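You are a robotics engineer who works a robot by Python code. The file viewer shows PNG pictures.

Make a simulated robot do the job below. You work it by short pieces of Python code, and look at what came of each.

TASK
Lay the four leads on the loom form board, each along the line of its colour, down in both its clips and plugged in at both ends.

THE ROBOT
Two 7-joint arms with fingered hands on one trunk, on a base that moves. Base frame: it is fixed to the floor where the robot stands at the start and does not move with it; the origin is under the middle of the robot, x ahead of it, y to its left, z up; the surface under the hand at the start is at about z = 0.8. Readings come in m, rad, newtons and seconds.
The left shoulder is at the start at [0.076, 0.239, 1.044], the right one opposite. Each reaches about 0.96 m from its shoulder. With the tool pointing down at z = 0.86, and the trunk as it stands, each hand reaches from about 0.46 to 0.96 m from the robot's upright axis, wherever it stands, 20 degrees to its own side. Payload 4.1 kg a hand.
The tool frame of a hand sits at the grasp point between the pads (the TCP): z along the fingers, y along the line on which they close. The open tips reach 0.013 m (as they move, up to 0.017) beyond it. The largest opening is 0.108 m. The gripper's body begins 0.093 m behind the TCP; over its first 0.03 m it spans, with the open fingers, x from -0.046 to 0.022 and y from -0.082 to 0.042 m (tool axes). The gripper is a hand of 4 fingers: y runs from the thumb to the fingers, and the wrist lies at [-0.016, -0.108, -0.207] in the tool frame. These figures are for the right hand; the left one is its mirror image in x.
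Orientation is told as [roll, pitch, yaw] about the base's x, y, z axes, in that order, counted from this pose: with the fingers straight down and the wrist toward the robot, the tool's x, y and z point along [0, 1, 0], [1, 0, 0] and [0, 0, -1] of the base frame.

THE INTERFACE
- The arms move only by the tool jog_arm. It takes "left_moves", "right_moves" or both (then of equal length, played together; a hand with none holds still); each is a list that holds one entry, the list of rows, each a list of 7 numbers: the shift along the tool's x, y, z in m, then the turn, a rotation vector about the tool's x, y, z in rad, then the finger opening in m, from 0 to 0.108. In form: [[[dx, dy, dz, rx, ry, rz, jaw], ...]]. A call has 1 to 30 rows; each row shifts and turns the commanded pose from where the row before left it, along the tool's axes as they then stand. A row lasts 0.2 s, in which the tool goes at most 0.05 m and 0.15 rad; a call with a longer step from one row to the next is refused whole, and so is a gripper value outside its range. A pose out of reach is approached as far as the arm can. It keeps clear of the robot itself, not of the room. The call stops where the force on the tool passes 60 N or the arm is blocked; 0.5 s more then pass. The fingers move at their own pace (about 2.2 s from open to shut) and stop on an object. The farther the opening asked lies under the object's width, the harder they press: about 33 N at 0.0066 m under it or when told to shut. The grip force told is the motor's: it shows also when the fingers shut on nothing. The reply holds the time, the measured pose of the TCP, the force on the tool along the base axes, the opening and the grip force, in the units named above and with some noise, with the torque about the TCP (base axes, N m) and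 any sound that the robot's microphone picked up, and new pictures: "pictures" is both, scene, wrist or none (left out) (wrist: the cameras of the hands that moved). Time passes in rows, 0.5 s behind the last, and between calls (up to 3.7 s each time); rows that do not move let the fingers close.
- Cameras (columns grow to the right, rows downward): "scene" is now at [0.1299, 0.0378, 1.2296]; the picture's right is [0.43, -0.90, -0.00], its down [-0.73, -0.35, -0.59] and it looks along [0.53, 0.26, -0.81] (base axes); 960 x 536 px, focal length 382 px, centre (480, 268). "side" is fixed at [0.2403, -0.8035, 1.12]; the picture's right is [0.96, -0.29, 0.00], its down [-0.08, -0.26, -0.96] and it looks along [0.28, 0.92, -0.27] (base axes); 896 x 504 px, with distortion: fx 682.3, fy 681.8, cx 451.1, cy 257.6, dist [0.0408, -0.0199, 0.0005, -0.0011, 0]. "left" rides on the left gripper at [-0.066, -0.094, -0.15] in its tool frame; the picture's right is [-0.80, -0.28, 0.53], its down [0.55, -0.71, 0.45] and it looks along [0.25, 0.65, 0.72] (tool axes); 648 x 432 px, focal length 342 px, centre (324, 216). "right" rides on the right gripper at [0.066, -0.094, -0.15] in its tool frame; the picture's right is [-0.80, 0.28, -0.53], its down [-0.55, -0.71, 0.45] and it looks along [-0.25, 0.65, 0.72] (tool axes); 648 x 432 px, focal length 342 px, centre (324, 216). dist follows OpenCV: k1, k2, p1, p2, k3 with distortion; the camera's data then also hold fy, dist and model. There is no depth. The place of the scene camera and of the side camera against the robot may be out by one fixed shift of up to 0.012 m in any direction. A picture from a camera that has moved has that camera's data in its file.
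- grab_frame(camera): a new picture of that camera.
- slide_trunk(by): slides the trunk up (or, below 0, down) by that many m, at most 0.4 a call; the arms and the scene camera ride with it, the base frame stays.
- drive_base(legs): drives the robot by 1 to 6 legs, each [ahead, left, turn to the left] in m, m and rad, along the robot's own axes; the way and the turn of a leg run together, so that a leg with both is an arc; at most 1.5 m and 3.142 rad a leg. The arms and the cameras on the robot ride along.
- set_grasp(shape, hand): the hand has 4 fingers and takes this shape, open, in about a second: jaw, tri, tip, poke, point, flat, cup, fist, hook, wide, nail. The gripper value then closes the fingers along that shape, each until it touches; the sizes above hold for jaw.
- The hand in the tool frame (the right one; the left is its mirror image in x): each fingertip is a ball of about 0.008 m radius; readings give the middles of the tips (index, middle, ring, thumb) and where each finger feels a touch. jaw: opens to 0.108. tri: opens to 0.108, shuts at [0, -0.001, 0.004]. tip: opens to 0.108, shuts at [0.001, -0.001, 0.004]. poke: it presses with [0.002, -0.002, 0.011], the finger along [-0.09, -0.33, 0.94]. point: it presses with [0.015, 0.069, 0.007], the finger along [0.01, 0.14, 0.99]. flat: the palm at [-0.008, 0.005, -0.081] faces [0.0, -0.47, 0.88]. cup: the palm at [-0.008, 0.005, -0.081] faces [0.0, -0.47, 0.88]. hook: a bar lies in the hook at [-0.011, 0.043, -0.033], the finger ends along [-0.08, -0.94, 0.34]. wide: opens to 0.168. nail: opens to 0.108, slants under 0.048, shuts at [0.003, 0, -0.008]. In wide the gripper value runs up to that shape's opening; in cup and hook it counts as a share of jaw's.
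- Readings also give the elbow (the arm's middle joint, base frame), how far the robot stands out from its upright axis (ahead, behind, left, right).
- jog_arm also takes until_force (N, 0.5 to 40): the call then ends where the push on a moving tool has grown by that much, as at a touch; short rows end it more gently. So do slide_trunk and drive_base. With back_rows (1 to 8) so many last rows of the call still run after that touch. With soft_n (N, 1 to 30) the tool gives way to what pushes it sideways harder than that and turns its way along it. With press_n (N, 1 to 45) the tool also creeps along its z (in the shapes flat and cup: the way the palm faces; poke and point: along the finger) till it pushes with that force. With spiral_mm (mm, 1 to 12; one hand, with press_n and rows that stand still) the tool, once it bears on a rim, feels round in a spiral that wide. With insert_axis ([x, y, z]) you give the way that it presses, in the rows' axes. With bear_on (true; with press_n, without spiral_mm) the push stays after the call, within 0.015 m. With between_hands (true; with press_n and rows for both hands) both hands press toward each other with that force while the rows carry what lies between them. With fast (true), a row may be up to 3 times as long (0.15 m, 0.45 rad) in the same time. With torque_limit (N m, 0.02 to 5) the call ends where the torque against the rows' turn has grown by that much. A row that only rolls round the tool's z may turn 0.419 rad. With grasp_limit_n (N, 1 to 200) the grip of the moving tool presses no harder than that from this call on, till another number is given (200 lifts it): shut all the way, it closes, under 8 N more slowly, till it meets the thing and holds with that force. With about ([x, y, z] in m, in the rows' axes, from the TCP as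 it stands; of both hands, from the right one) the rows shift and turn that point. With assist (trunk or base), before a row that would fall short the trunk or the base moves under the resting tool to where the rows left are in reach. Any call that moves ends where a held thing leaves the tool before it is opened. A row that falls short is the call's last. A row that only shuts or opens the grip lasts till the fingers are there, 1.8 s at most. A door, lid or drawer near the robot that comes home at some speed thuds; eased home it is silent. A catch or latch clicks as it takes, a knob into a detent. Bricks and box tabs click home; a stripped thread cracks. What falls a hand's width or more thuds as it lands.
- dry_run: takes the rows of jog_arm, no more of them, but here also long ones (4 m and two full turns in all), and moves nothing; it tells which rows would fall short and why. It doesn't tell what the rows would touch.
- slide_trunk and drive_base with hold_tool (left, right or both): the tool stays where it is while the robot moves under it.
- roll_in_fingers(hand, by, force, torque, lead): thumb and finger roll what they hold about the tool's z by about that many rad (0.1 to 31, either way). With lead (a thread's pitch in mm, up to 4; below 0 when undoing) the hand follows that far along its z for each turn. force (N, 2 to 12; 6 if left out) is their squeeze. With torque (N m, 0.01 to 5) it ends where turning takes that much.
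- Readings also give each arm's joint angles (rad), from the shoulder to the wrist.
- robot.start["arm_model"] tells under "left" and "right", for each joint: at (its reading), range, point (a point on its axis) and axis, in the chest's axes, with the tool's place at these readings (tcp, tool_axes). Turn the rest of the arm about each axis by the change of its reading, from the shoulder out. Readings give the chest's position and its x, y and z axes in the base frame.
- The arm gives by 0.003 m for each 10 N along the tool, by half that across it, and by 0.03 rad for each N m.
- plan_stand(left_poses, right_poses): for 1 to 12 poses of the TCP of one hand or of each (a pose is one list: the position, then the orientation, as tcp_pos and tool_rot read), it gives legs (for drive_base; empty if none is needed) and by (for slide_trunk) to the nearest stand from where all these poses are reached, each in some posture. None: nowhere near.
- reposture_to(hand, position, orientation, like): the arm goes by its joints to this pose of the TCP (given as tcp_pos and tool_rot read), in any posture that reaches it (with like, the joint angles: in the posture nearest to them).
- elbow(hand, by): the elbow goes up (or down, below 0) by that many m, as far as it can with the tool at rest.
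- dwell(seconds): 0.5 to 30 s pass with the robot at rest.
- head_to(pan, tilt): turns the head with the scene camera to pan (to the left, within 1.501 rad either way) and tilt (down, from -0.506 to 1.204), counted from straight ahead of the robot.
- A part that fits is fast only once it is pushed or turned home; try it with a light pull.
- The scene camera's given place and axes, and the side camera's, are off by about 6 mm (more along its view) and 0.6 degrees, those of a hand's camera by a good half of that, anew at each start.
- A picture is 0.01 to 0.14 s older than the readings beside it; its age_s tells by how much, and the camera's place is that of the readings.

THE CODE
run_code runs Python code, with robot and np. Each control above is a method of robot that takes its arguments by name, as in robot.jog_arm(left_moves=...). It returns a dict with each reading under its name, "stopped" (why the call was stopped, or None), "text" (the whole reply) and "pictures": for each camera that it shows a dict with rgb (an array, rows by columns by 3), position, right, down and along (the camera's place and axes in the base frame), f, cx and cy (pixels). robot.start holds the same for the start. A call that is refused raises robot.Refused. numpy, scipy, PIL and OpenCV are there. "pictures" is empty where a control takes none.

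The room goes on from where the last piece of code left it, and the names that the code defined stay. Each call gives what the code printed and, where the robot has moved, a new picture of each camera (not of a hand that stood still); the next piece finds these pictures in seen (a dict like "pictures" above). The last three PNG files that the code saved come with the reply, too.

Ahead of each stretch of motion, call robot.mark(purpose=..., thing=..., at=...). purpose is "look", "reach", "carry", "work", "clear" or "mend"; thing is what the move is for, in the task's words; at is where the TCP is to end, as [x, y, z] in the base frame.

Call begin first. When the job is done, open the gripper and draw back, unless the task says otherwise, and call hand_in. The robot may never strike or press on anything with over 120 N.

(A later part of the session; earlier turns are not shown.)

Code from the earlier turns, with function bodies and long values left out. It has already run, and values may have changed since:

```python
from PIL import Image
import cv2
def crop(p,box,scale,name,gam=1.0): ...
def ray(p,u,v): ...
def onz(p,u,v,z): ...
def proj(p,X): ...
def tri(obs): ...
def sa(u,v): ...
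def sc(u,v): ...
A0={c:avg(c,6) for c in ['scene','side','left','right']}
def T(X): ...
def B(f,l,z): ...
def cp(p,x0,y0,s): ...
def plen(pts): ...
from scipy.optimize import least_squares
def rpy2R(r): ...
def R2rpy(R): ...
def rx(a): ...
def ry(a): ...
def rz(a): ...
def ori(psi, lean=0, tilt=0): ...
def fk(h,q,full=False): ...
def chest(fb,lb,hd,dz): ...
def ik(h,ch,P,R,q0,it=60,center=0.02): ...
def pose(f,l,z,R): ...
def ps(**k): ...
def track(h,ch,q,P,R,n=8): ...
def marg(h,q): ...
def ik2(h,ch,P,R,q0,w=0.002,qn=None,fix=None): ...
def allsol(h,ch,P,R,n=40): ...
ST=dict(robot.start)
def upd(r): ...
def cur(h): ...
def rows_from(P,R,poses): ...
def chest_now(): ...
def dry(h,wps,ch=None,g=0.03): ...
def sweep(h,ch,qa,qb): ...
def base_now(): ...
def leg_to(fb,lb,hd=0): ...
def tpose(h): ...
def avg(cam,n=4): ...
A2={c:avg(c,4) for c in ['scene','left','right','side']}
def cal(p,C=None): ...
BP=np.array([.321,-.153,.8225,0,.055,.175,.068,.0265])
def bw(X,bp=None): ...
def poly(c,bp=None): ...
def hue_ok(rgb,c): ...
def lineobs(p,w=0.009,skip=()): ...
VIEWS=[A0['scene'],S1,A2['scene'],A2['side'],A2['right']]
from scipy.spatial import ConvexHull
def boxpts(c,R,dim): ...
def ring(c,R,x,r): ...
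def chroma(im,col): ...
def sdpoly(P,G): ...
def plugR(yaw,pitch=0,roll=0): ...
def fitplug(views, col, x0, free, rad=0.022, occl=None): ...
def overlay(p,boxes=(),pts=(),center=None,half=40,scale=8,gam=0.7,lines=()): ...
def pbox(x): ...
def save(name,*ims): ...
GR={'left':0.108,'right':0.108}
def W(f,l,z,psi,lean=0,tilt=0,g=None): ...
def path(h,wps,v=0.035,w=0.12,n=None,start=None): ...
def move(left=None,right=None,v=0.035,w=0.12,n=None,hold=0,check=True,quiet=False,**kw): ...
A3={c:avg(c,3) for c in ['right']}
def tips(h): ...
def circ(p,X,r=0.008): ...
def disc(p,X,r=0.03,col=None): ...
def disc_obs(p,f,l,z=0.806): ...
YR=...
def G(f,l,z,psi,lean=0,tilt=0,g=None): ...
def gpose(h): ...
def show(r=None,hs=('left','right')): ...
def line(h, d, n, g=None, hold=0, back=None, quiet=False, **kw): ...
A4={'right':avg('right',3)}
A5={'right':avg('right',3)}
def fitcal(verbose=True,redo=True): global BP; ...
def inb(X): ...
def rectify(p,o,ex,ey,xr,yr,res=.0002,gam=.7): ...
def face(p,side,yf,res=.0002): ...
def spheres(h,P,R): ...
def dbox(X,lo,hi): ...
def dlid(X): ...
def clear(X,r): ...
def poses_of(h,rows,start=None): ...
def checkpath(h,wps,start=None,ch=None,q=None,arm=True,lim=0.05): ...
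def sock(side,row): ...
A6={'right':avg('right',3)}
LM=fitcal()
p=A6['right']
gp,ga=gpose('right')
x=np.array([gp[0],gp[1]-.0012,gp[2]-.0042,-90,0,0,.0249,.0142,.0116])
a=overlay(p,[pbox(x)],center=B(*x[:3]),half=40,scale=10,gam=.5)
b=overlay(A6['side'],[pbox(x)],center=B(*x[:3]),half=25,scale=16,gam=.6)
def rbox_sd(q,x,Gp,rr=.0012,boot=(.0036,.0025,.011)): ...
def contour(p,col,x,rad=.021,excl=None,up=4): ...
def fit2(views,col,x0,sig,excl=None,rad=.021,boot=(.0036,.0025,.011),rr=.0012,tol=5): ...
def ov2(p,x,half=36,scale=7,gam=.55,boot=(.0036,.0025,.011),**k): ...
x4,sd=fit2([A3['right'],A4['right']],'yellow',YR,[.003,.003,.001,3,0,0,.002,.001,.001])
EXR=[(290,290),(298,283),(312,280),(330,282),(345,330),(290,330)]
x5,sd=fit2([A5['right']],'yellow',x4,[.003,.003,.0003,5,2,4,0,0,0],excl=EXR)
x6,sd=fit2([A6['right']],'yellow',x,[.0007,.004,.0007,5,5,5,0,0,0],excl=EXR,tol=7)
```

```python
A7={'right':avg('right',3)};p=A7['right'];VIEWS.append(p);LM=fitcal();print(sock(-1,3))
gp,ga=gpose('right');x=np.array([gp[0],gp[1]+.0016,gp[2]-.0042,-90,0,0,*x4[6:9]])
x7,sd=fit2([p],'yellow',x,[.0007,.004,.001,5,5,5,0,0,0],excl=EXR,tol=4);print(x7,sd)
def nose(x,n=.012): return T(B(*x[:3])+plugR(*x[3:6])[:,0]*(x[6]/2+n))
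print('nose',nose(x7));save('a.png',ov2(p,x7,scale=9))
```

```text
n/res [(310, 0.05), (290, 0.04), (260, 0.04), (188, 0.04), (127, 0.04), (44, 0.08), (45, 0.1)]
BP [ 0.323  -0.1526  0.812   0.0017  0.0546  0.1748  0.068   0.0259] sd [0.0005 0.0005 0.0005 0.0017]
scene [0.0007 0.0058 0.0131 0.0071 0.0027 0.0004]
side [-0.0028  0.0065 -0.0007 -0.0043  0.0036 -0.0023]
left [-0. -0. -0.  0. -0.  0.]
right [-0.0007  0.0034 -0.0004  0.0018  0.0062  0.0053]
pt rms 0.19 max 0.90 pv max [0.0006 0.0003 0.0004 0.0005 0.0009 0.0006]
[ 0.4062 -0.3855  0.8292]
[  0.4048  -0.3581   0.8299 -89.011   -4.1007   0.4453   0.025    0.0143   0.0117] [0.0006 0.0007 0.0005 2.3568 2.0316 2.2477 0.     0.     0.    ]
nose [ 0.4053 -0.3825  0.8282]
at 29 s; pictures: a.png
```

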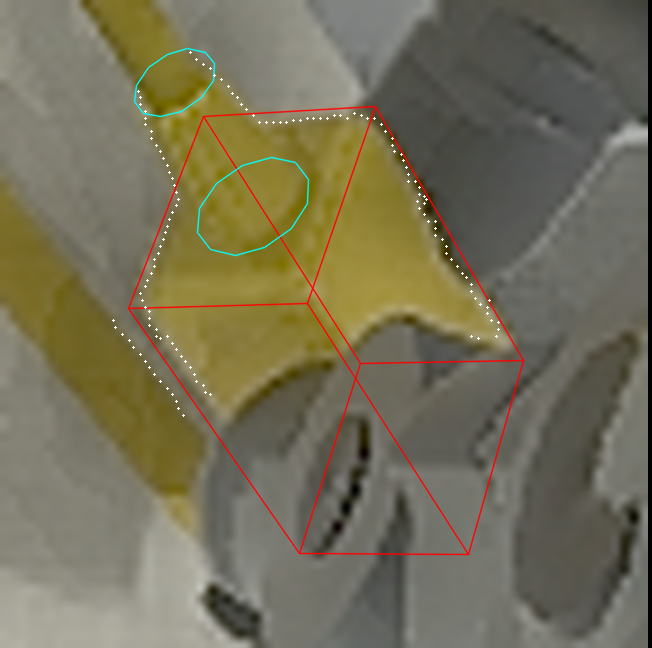

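```python
def spiral(h,d,press=8,mm=3,rows=3,**kw):
    P,R=cur(h);ax=[float(x) for x in R.T@B(*d)]
    r=upd(robot.jog_arm(**{h+'_moves':[[[0.]*6+[GR[h]]]*rows]},press_n=press,spiral_mm=mm,insert_axis=ax,**kw));show(r,(h,));print(ST[h+'_fingertips']);return r
r=spiral('right',(0,-1,0),press=9,mm=3)
A8={'right':avg('right',3)};p=A8['right']
gp,ga=gpose('right');x=np.array([gp[0],gp[1]+.003,gp[2]-.0042,-90,0,0,*x4[6:9]])
x8,sd=fit2([p],'yellow',x,[.0007,.004,.001,5,8,5,0,0,0],excl=EXR,tol=5);print(x8,'nose',nose(x8));save('a.png',ov2(p,x8,scale=9))
```

```text
STOPPED stopped in row 3 (right hand): it sank and bears again, or is held from two sides; the commanded pose is now the measured one
{'left_mean force': [-0.07, -0.05, 0.11], 'right_mean force': [-2.73, 4.04, 1.03], 'right_touch': [[0.0012, 0.0074, 0.0035], None, None, [-0.0001, -0.0077, 0.0035]], 'the right tool went since the first touch': [0.001, -0.0046, 0.0014], 'stopped in row 3 (right hand)': 'it sank and bears again, or is held from two sides; the commanded pose is now the measured one'}
right G [ 0.4056 -0.3694  0.8364] [ -0.8 -29.4  -0. ] F [ 1.2  3.9 -2.1] M [0.04 0.01 0.03] w 0.0117 gf 25.5 q [-0.19  0.5  -0.7   2.16 -0.57 -1.44  0.6 ] elb [ 0.01 -0.47  0.97]
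[[0.0007, 0.0123, 0.0041], [-0.0088, -0.0032, -0.0647], [-0.0274, -0.0051, -0.0711], [-0.0004, -0.0126, 0.0015]]
[  0.4057  -0.3651   0.8317 -89.7729  -6.0474   1.2801   0.025    0.0143   0.0117] nose [ 0.4058 -0.3895  0.8291]
at 32 s; pictures: scene, right, side, a.png
```

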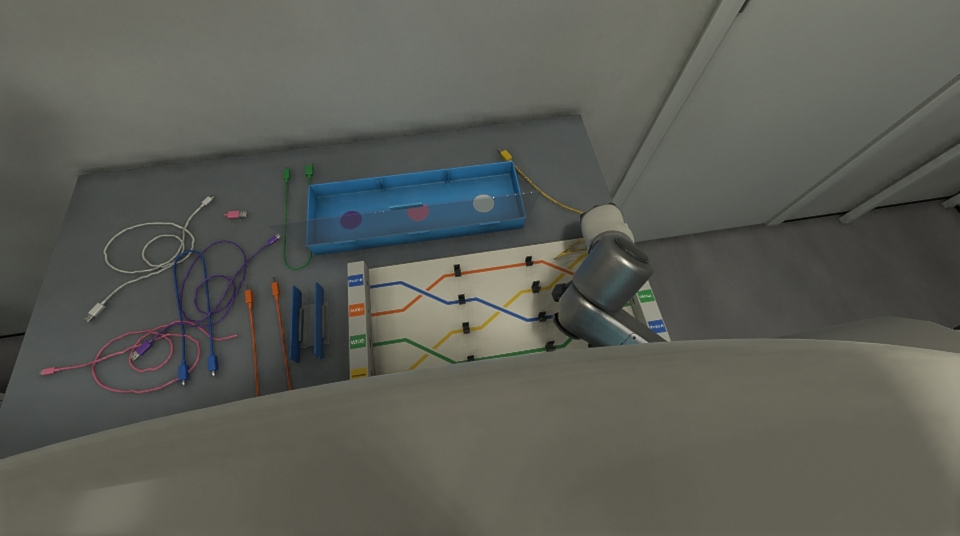

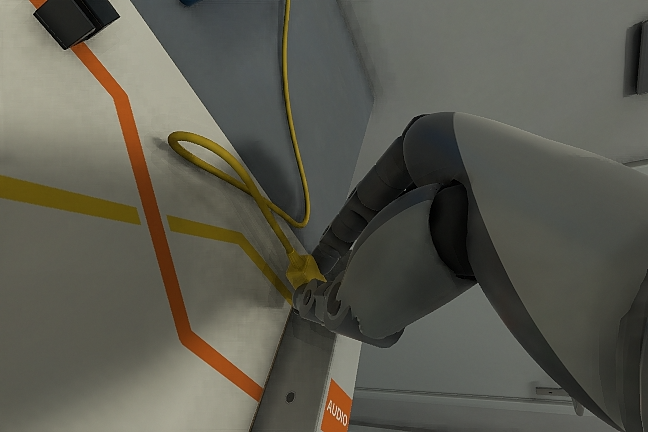

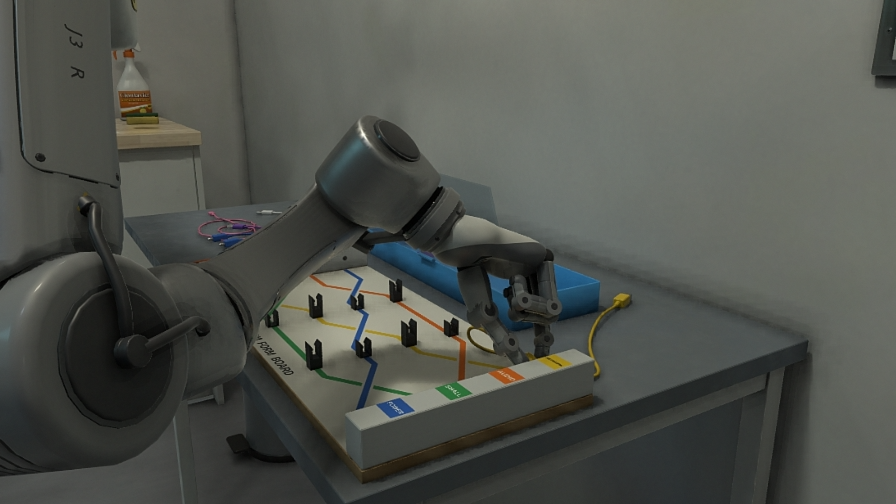

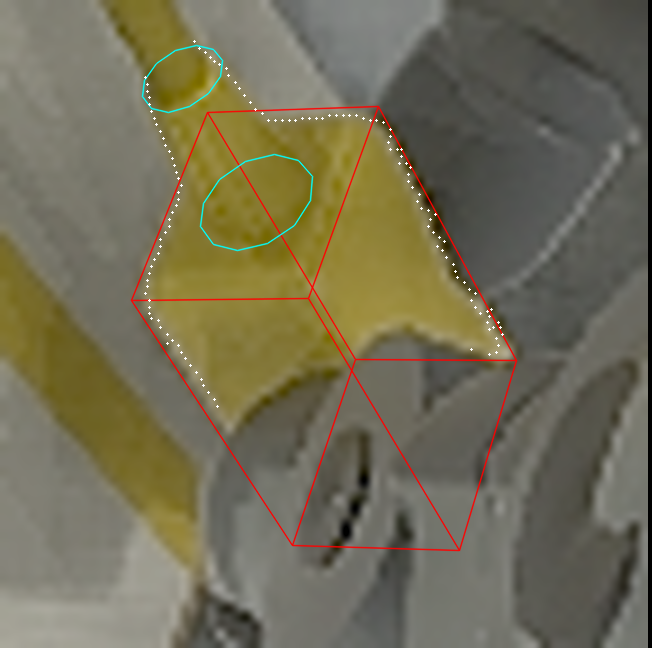

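```python
def heldfit(h,col,x0,excl,sig=[.0007,.004,.001,5,8,5,0,0,0],name='a.png',**k):
    p=avg(h,3);x,sd=fit2([p],col,x0,sig,excl=excl,**k);print('plug',x[:6],'front',nose(x,0));save(name,ov2(p,x,scale=8,half=40));return x,p
r=line('right',(0,0,-.0026),2)
r=line('right',(0,-.016,0),16,until_force=11);print(ST['right_fingertips'])
gp,ga=gpose('right');x9,p=heldfit('right','yellow',[gp[0],gp[1]+.005,gp[2]-.0045,-90,-2,0,*x4[6:9]],EXR)
```

```text
{'right_touch': [[0.0011, 0.0071, 0.0024], None, None, [0.0008, -0.0069, 0.0029]]}
right G [ 0.4057 -0.3702  0.8353] [ -0.8 -29.5   0.2] F [1.  3.8 0.9] M [0.02 0.04 0.01] w 0.0118 gf 23.2 q [-0.19  0.5  -0.7   2.15 -0.57 -1.44  0.6 ] elb [ 0.01 -0.47  0.97]
STOPPED stopped in row 8 (right hand): the force on the tool changed by as much as was asked; the commanded pose now lies on the row's line, as far along as the tool got
{'right_touch': [[0.0008, 0.0078, 0.0032], None, None, [0.0003, -0.0072, 0.0025]], 'stopped in row 8 (right hand)': "the force on the tool changed by as much as was asked; the commanded pose now lies on the row's line, as far along as the tool got"}
right G [ 0.4054 -0.3695  0.8347] [ -0.8 -29.2   0. ] F [-0.7  4.   0.5] M [-0.03  0.02 -0.02] w 0.0118 gf 23.8 q [-0.19  0.5  -0.7   2.16 -0.56 -1.43  0.6 ] elb [ 0.01 -0.48  0.97]
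[[0.0007, 0.0123, 0.0041], [-0.0088, -0.0032, -0.0647], [-0.0274, -0.0051, -0.0711], [-0.0004, -0.0126, 0.0022]]
plug [  0.4056  -0.3657   0.8309 -90.8273  -2.8487   1.6272] front [ 0.4054 -0.3782  0.8303]
at 35 s; pictures: scene, side, a.png
```

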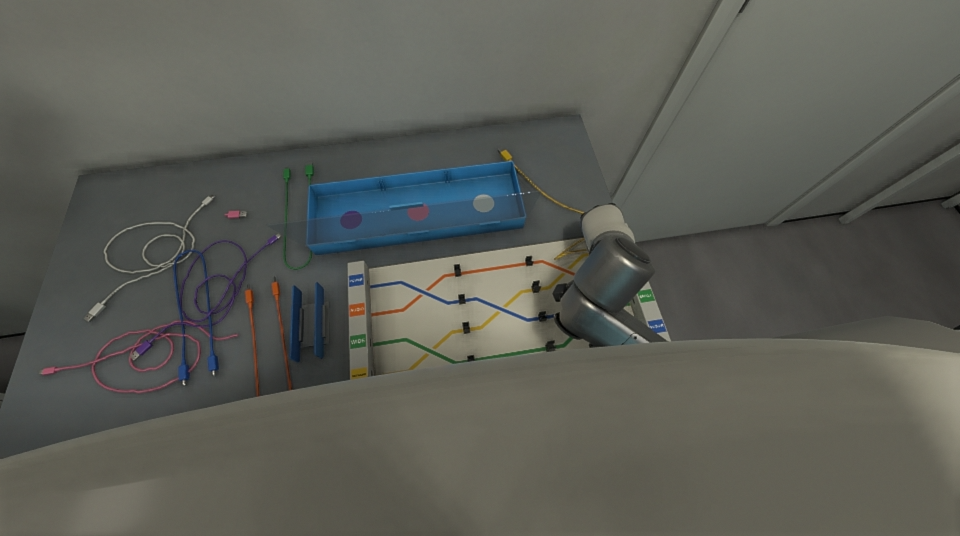

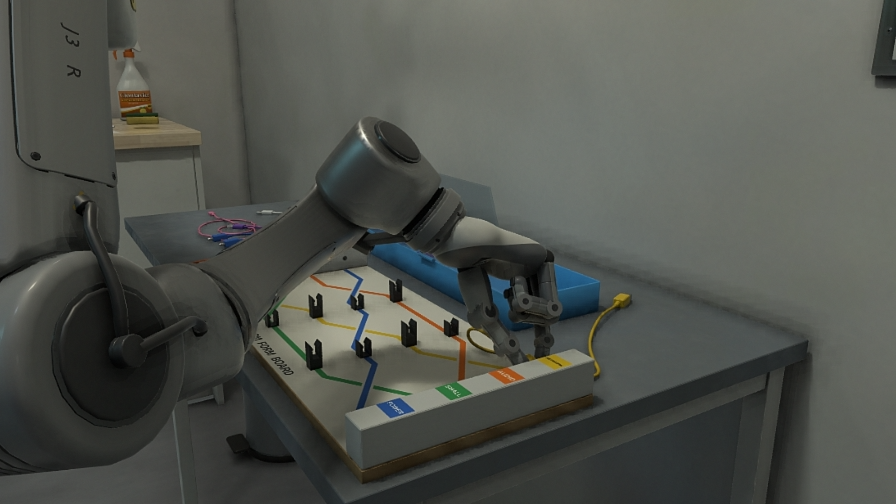

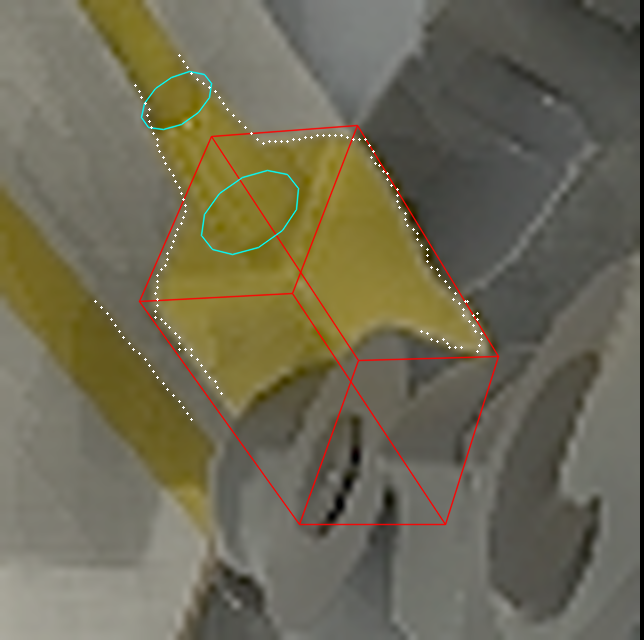

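```python
def boardshift(p,skip=()):
    o=lineobs(p,.009,skip);q=cal(p);A=[];b=[]
    for c,i,uv,w in o:
        X=inb(onz(q,*uv,BP[2]));pl=poly(c);d=pl[i+1]-pl[i];d/=np.linalg.norm(d);n=np.array([-d[1],d[0],0]);A.append([n[0],n[1],-X[1]*n[0]+X[0]*n[1]]);b.append((X-pl[i])@n)
    s=least_squares(lambda x:np.array(A)@x-b,np.zeros(3),loss='soft_l1',f_scale=2e-4);return s.x,len(o)
sd_=avg('side',3);print(boardshift(A2['side']),boardshift(sd_))
def nosebox(x,d): R=plugR(*x[3:6]);return boxpts(B(*x[:3])+R[:,0]*(x[6]/2+d[0]/2),R,d)
ims=[overlay(p_,[pbox(x4),nosebox(x4,[.012,.0117,.008])],center=B(*nose(x4,0)),half=h_,scale=s_,gam=.55) for p_,h_,s_ in((A3['right'],32,9),(A0['right'],20,14))]
save('a.png',*ims)
crop(p,(250,230,400,432),5,'b.png',.5)
```

```text
(array([ 0.0001,  0.0002, -0.    ]), 192) (array([ 0.    ,  0.0002, -0.0002]), 163)
at 35 s; pictures: a.png, b.png
```

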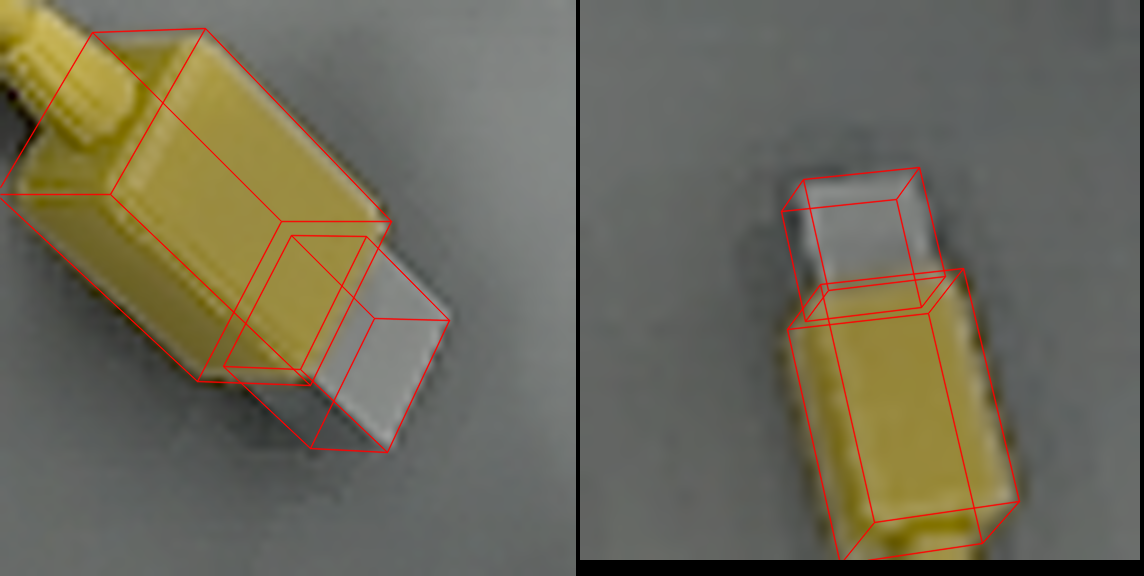

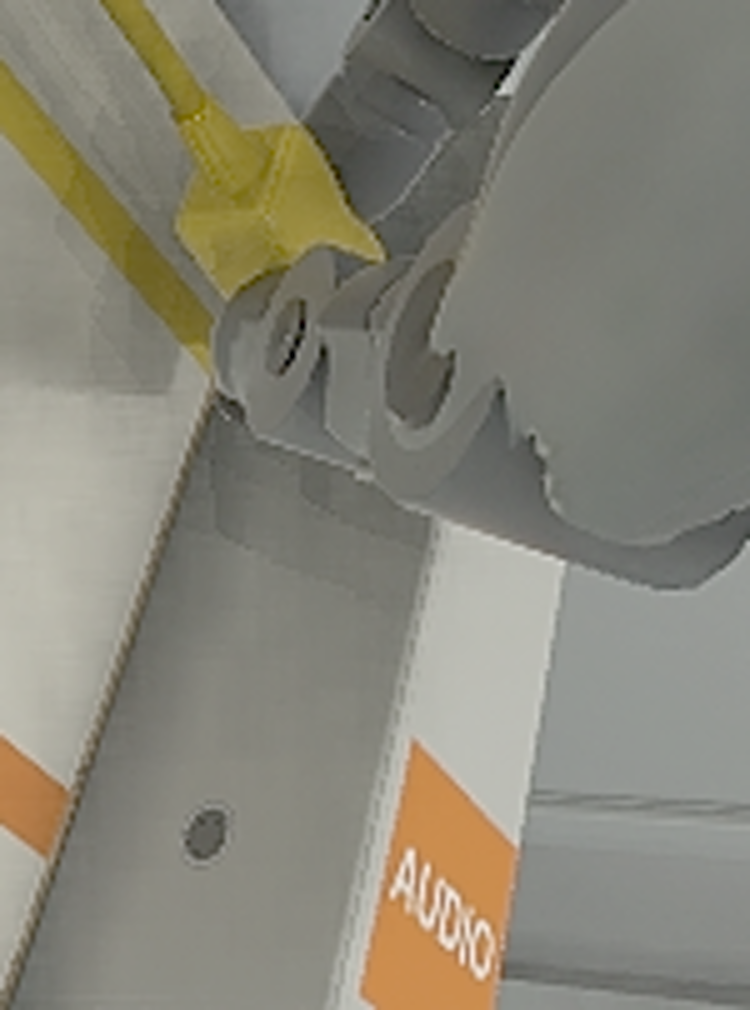

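```python
def press(h,d,N,rows=8,**kw):
    P,R=cur(h);ax=[float(x) for x in R.T@B(*d)]
    r=upd(robot.jog_arm(**{h+'_moves':[[[0.]*6+[GR[h]]]*rows]},press_n=N,insert_axis=ax,**kw));show(r,(h,));print(ST[h+'_fingertips']);return r
r=press('right',(0,-1,0),20,8)
print([l for l in r['text'].split('\n') if 'sound' in l or 'click' in l or 'heard' in l])
gp,ga=gpose('right');x9,p=heldfit('right','yellow',[gp[0],gp[1]+.005,gp[2]-.0045,-90,-2,0,*x4[6:9]],EXR)
```

```text
{'left_mean force': [-0.08, 0.06, 0.18], 'right_mean force': [-4.3, 12.83, 1.13], 'right_touch': [[0.0013, 0.0077, 0.0033], None, None, [0.0013, -0.0071, 0.0026]], 'heard': 'snap'}
right G [ 0.4053 -0.3752  0.8353] [ -0.5 -29.3  -0. ] F [-1.3 16.6  0.8] M [ 0.02  0.03 -0.02] w 0.0119 gf 24.8 q [-0.2   0.52 -0.68  2.16 -0.55 -1.41  0.6 ] elb [ 0.01 -0.48  0.97]
[[0.0007, 0.0123, 0.0041], [-0.0088, -0.0032, -0.0647], [-0.0274, -0.0051, -0.0711], [-0.0003, -0.012, 0.0014]]
['heard: snap']
plug [  0.4056  -0.3709   0.8316 -91.0384  -2.6285   0.839 ] front [ 0.4054 -0.3834  0.8311]
at 37 s; pictures: scene, right, side, a.png
```

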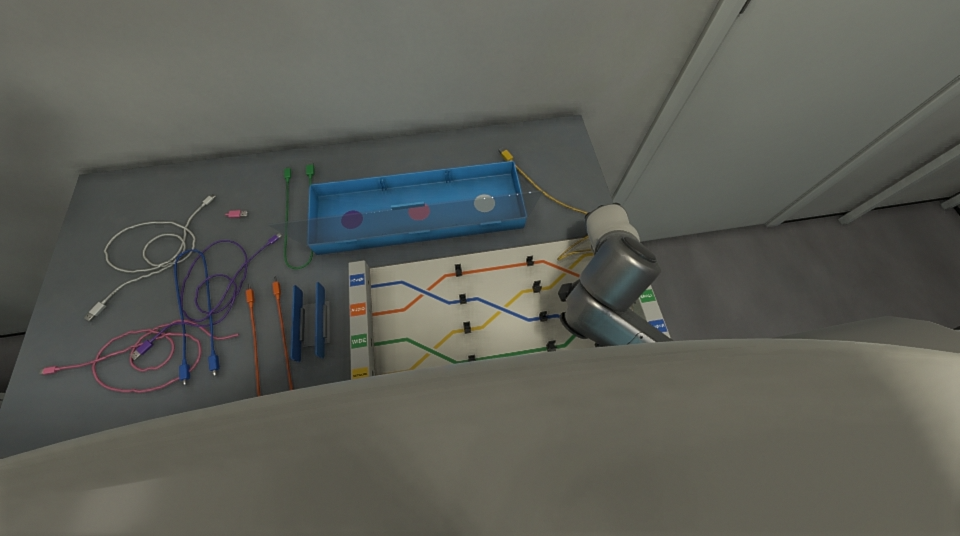

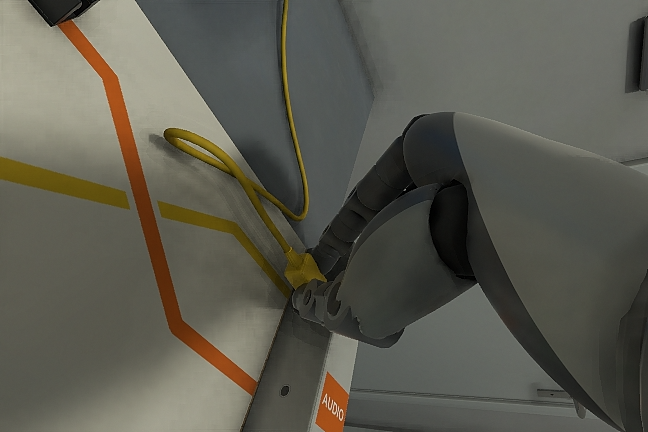

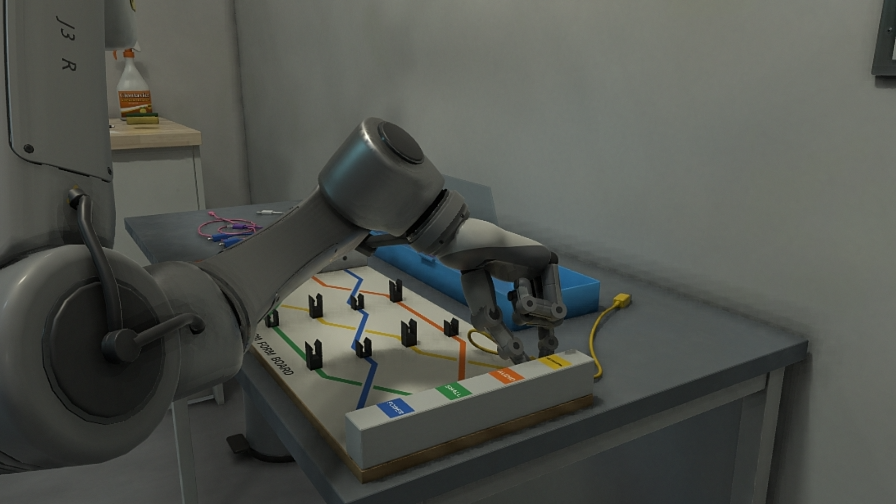

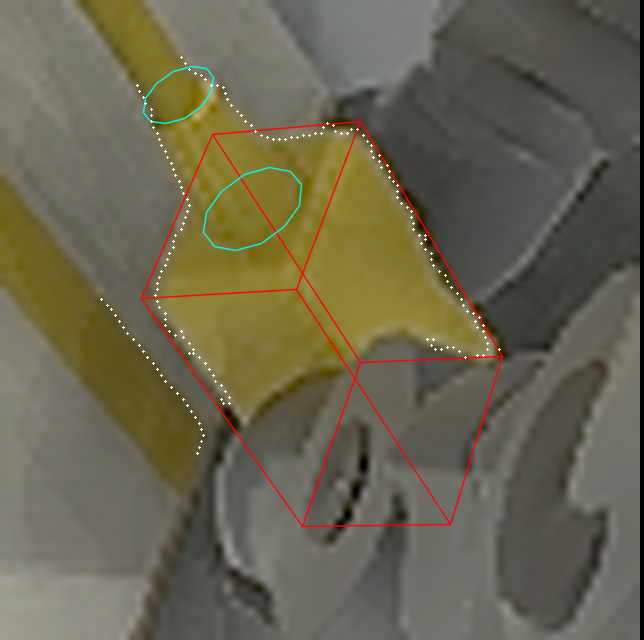

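```python
r=line('right',(0,.0075,0),4,hold=2)
r=line('right',(0,.005,0),5,until_force=3.5)
```

```text
{'left_mean force': [-0.01, 0.06, 0.38], 'right_mean force': [-2.22, 1.84, 0.95], 'right_touch': [[0.0021, 0.0076, 0.0032], None, None, [-0.0002, -0.007, 0.0032]]}
right G [ 0.4052 -0.375   0.834 ] [ -0.7 -29.7   0.4] F [-1.9  1.4  0.9] M [-0.05 -0.02  0.01] w 0.0114 gf 22.7 q [-0.2   0.51 -0.69  2.15 -0.57 -1.42  0.6 ] elb [ 0.01 -0.48  0.97]
STOPPED stopped in row 5 (right hand): the force on the tool changed by as much as was asked; the commanded pose now lies on the row's line, as far along as the tool got
{'right_touch': [[0.0017, 0.0073, 0.0041], None, None, [-0.0004, -0.0078, 0.0026]], 'stopped in row 5 (right hand)': "the force on the tool changed by as much as was asked; the commanded pose now lies on the row's line, as far along as the tool got"}
right G [ 0.4061 -0.3733  0.8341] [ -0.7 -29.7   0.3] F [-0.1 -1.2  0.3] M [-0.01  0.02  0.04] w 0.0111 gf 21.4 q [-0.2   0.5  -0.69  2.15 -0.57 -1.42  0.6 ] elb [ 0.01 -0.47  0.97]
at 41 s; pictures: scene, side
```

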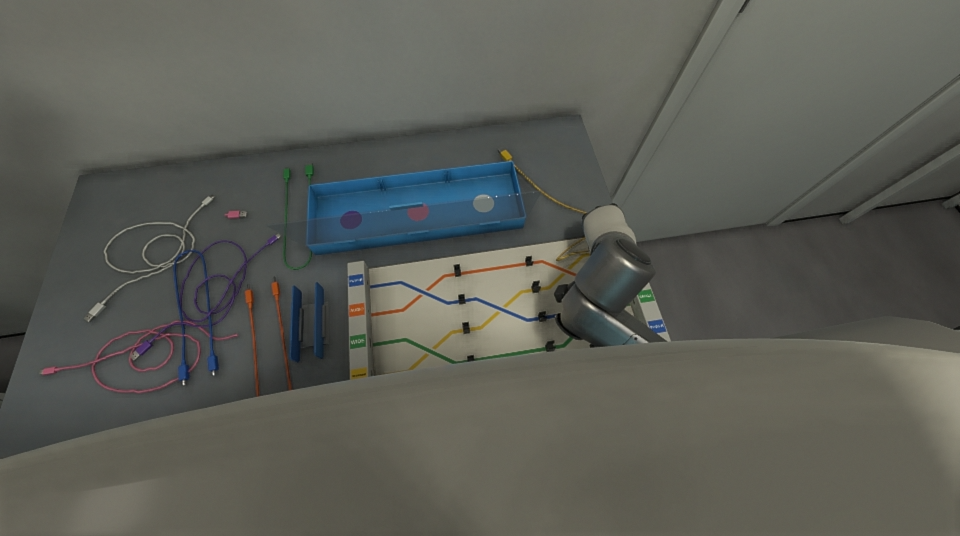

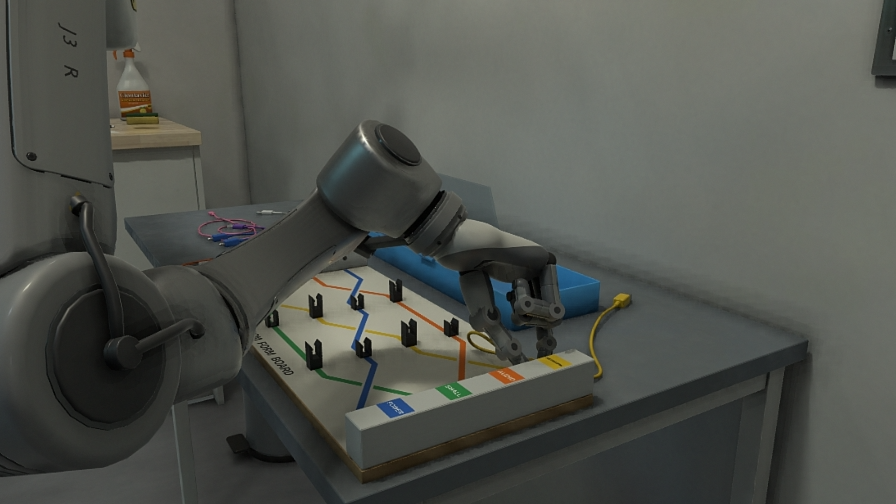

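```python
robot.mark(purpose="clear",thing="yellow lead",at=[float(x) for x in B(.36,-.40,.99)])
r=line('right',(0,0,0),1,g=.028,quiet=True)
r=move(right=[G(.405,-.370,.875,0,-28),G(.37,-.41,.98,15,-12,g=.02)],hold=2)
B1={c:avg(c,3) for c in['right','scene','side']}
crop(B1['right'],(0,0,400,432),3,'a.png',.7)
```

```text
right hand would fall short: row 5, 6, 7 (row 5: joint 4 at its end (1 is at the shoulder); short by 0.021 m and 0.07 rad; another posture of the arm reaches the last pose; with assist the robot looks for a place from which the rows are in reach)
right fingertips at the last pose, as now bent (base frame): [[0.483, -0.288, 0.983], [0.456, -0.301, 1.037], [0.461, -0.317, 1.049], [0.444, -0.312, 0.981]]
Traceback (most recent call last):
  File "code32", line 4, in <module>
    r=move(right=[G(.405,-.370,.875,0,-28),G(.37,-.41,.98,15,-12,g=.02)],hold=2)
  File "code16", line 29, in move
    if 'fall short' in d['text']: print(d['text']);raise RuntimeError('would fall short')
                                                   ^^^^^^^^^^^^^^^^^^^^^^^^^^^^^^^^^^^^^^
RuntimeError: would fall short
at 43 s; pictures: scene, right, side
```

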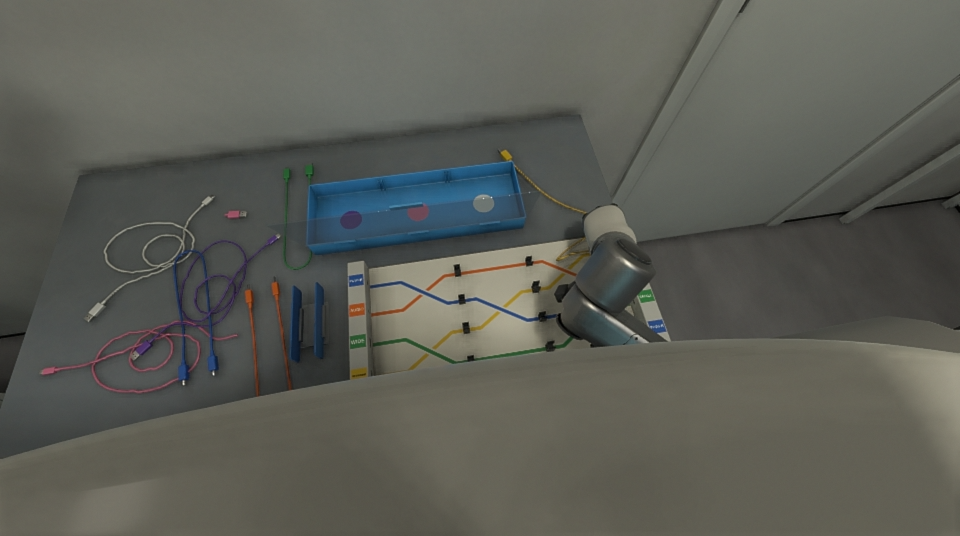

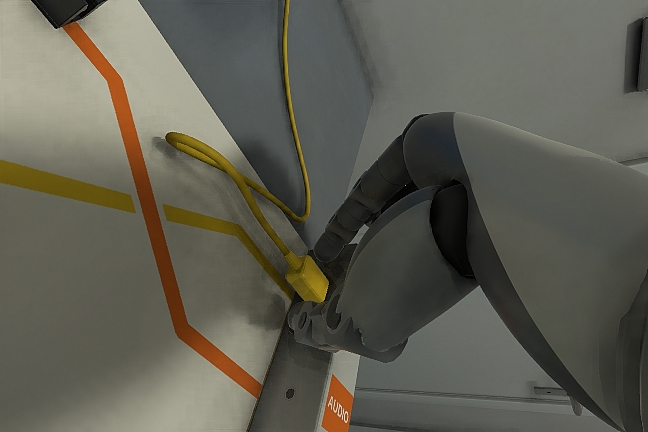

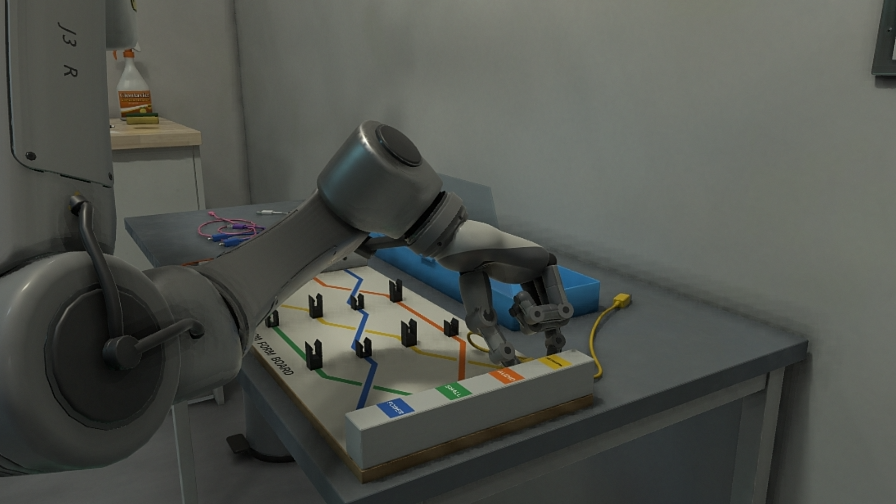

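```python
B0={'right':avg('right',3)};sk=sock(-1,3)
xs,sd=fit2([B0['right']],'yellow',[sk[0],sk[1]+.013,sk[2],-90,0,0,*x4[6:9]],[.002,.002,.002,1,1,1,0,0,0],excl=[(270,285),(290,285),(300,299),(335,299),(335,330),(270,330)],tol=4);print(xs,sd,sk)
r=move(right=[G(.406,-.371,.875,0,-28),G(.43,-.43,.94,25,-10,g=.02)],hold=2)
B1={c:avg(c,3) for c in['right','scene','side']}
save('a.png',ov2(B0['right'],xs),cv2.resize(B1['scene']['rgb'][130:280,470:640],None,fx=5,fy=5,interpolation=cv2.INTER_CUBIC))
```

```text
[  0.4047  -0.3712   0.8297 -89.2976   0.9563   0.1875   0.025    0.0143   0.0117] [0.0006 0.0007 0.0006 0.6796 0.619  0.9122 0.     0.     0.    ] [ 0.4062 -0.3855  0.8292]
{'left_mean force': [-0.48, 0.16, 0.09], 'right_mean force': [0.04, -0.52, 0.15]}
right G [ 0.4304 -0.4298  0.9402] [ 25.1 -10.1  -0.1] F [0.3 0.4 0.3] M [-0.04  0.02 -0.02] w 0.0202 gf 0.1 q [-0.26  0.92 -0.19  2.45  0.49 -1.12  0.24] elb [ 0.01 -0.61  1.07]
at 45 s; pictures: scene, right, side, a.png
```

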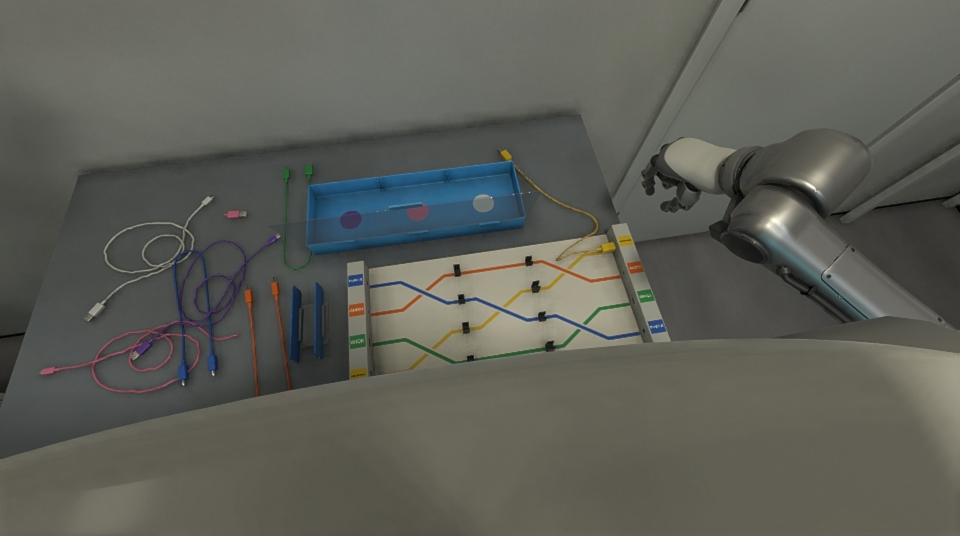

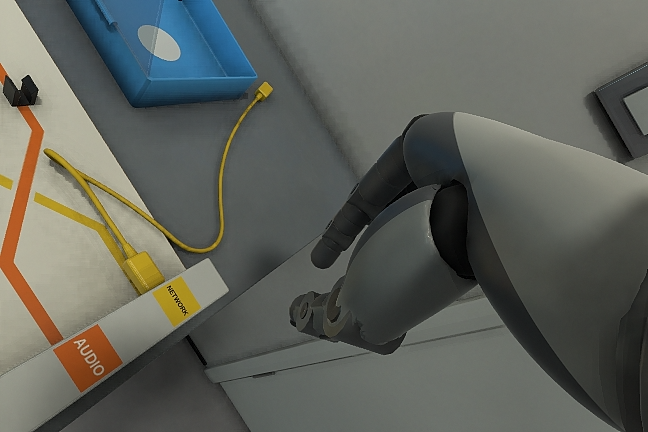

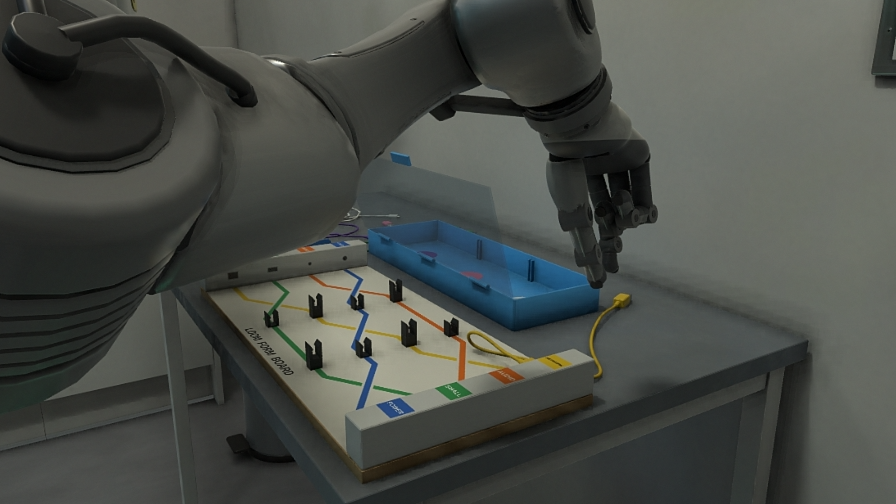

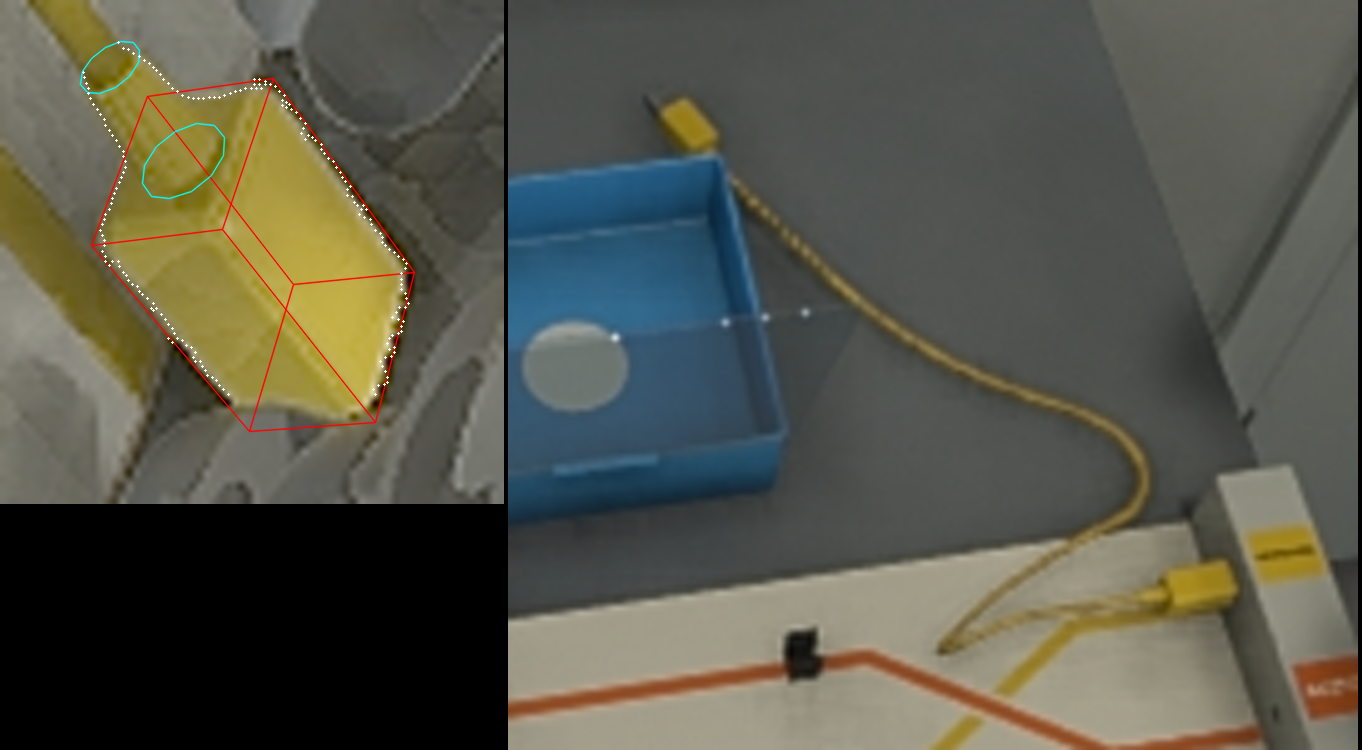

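```python
VIEWS.append(B1['right']);B1['right']['skip']=('yellow',);LM=fitcal(False)
g=T(tri([(cal(B1['right']),264,91),(cal(B1['side']),623,300),(cal(B1['scene']),506,155)])[0]);print(g)
for roll in (0,90):
    x,sd=fit2([B1['right'],B1['side']],'yellow',[*g,28,0,roll,*x4[6:9]],[.003,.003,.003,10,3,15,0,0,0],tol=3);print(x,sd[:6])
    if roll==0: xa=x
    else: xb=x
save('a.png',ov2(B1['right'],xa,half=20,scale=12),ov2(B1['side'],xa,half=20,scale=12),ov2(B1['right'],xb,half=20,scale=12))
print(T(tri([(cal(B1['right']),257,77),(cal(B1['side']),599,281)])[0]))
```

```text
[ 0.6719 -0.2289  0.8063]
[ 0.6688 -0.2289  0.8071 25.5903  2.2548  4.5541  0.025   0.0143  0.0117] [0.0008 0.0005 0.0005 1.1128 1.437  3.1306]
[  0.6697  -0.2287   0.8063  26.5134   0.1634 104.7931   0.025    0.0143   0.0117] [0.0011 0.0007 0.0006 1.6447 1.6706 3.2876]
[ 0.6223 -0.2331  0.8429]
at 45 s; pictures: a.png
```

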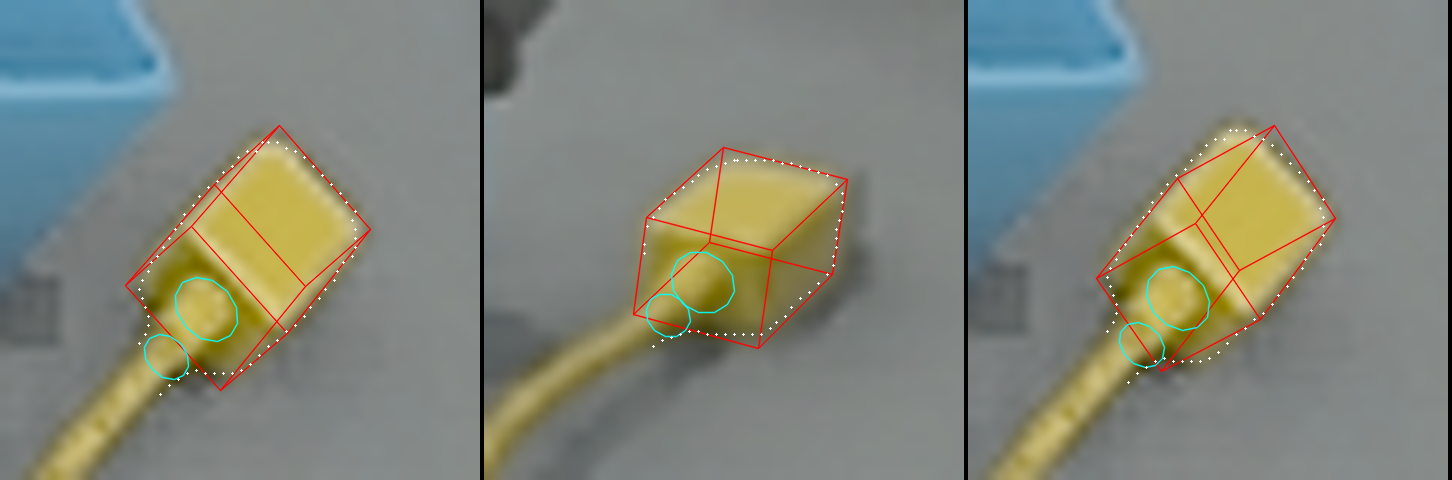

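```python
P,R=cur('right');X,rr_=spheres('right',P,R);Xw=[B(*x) for x in X]
ims=[]
for p,h_,s_ in((B1['side'],110,4),(B1['scene'],75,6)):
    ims.append(overlay(p,center=P+R@[0,-.03,-.07],half=h_,scale=s_,gam=.6,lines=[circ(p,x,r) for x,r in zip(Xw,rr_)]))
save('a.png',*ims);print(ST['right_fingertips'])
```

```text
[[0.0005, 0.0177, 0.0042], [-0.0086, -0.0046, -0.0507], [-0.0271, -0.0063, -0.0601], [-0.001, -0.0185, 0.0033]]
at 45 s; pictures: a.png
```

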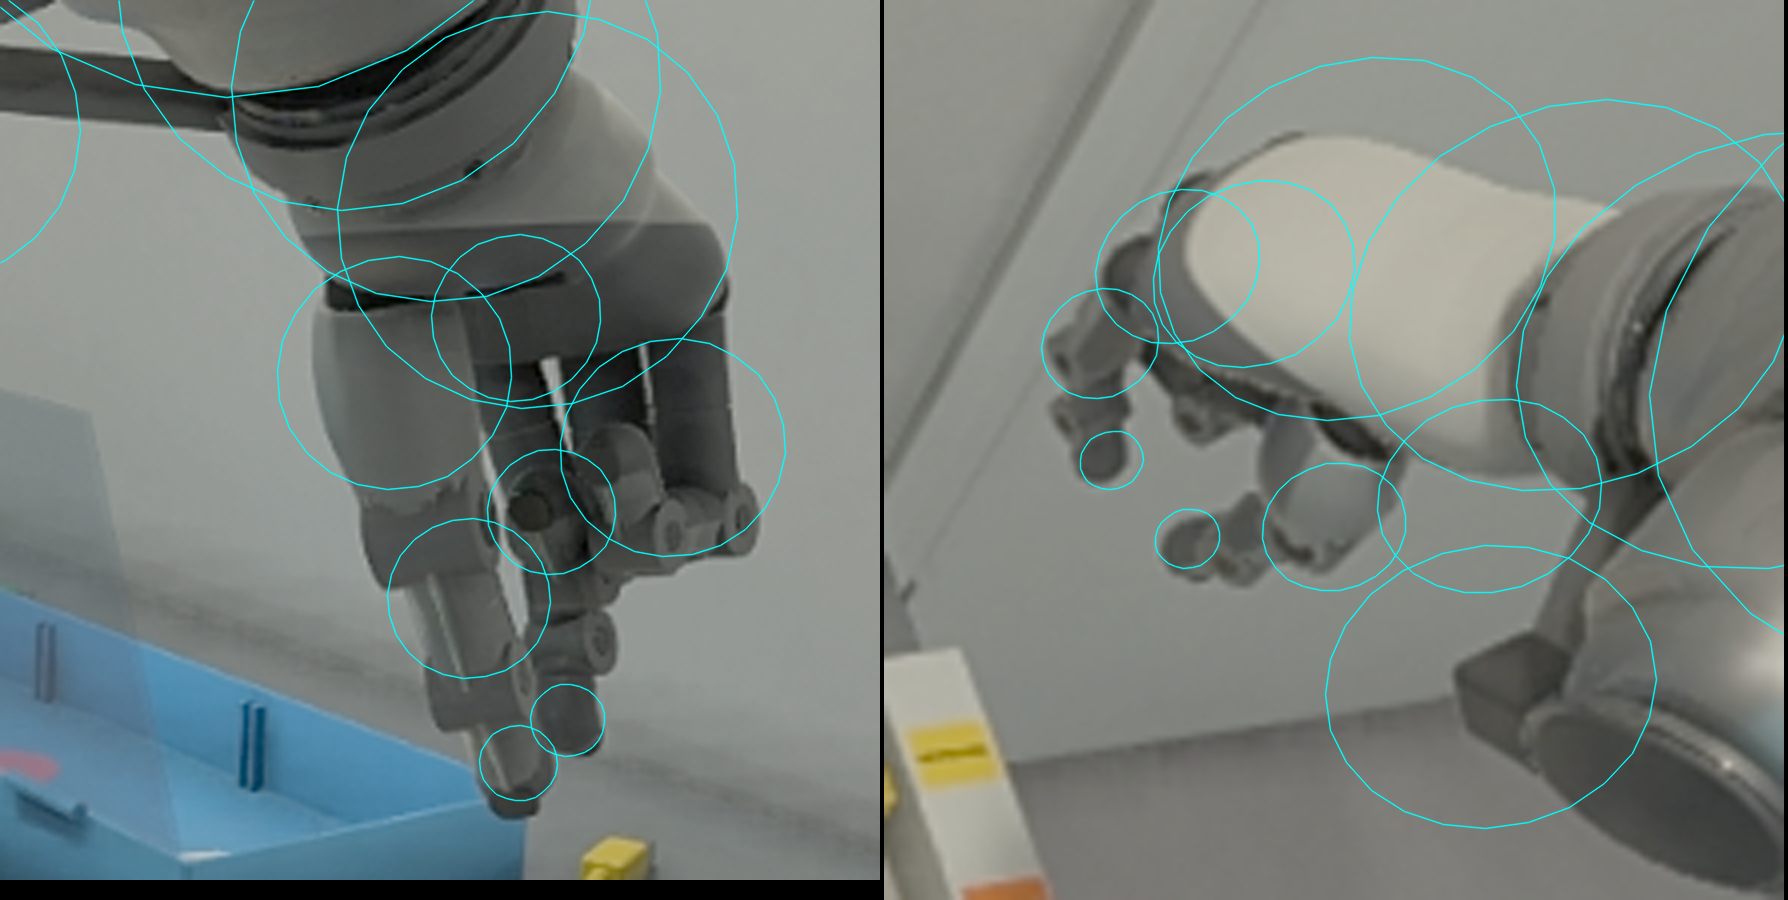

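```python
HS=np.array([[0,.018,.004,.008],[0,-.018,.003,.008],[.001,.028,-.014,.011],[.003,.036,-.04,.014],[.005,.028,-.085,.018],[-.012,0.003,-.11,.038],[-.014,-.04,-.14,.036],[-.015,-.075,-.165,.042],[-.016,-.108,-.207,.06],[.066,-.094,-.15,.024],[-.001,-.028,-.014,.010],[0,-.036,-.033,.011],[0,-.042,-.055,.015],[0,-.05,-.085,.02],[-.028,.022,-.058,.022]])
YL=xa.copy();YL[2]=.8058
wp=[G(.56,.12,1.20,-30,10,g=.06),G(.665,-.20,1.02,-60,20,g=.03),G(.672,-.228,.94,-64,20,g=.026)]
checkpath('left',wp+[G(.669,-.229,.81,-64,20)])
robot.mark(purpose="reach",thing="yellow lead's other plug",at=[float(x) for x in B(.669,-.229,.814)])
r=upd(robot.set_grasp(shape='tip',hand='left'))
r=move(left=wp,v=.042,hold=1);print(ST['left_fingertips'])
checkpath('left',[G(.669,-.229,.81,-64,20)])
C1={'left':avg('left',3)}
```

```text
left 28 rows; clearance {'lid': -0.012, 'box': 0.004} q [ 0.89  0.1  -1.3   1.13  0.37 -0.67  0.28]
left G [ 0.6679 -0.2304  0.9372] [-64.2  19.8  -0.1] F [-0.6 -1.   0.8] M [-0.03  0.03 -0.02] w 0.0259 gf 0.1 q [ 1.04  0.24 -1.25  1.47  0.5  -0.93  0.33] elb [0.42 0.17 1.13]
[[-0.0003, 0.0198, 0.0037], [0.0086, -0.0047, -0.0495], [0.0269, -0.0074, -0.0606], [0.0012, -0.0225, 0.0029]]
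left 6 rows; clearance {'lid': -0.01, 'box': 0.004} q [ 0.9   0.12 -1.32  1.14  0.37 -0.66  0.31]
at 51 s; pictures: scene, left, side
```

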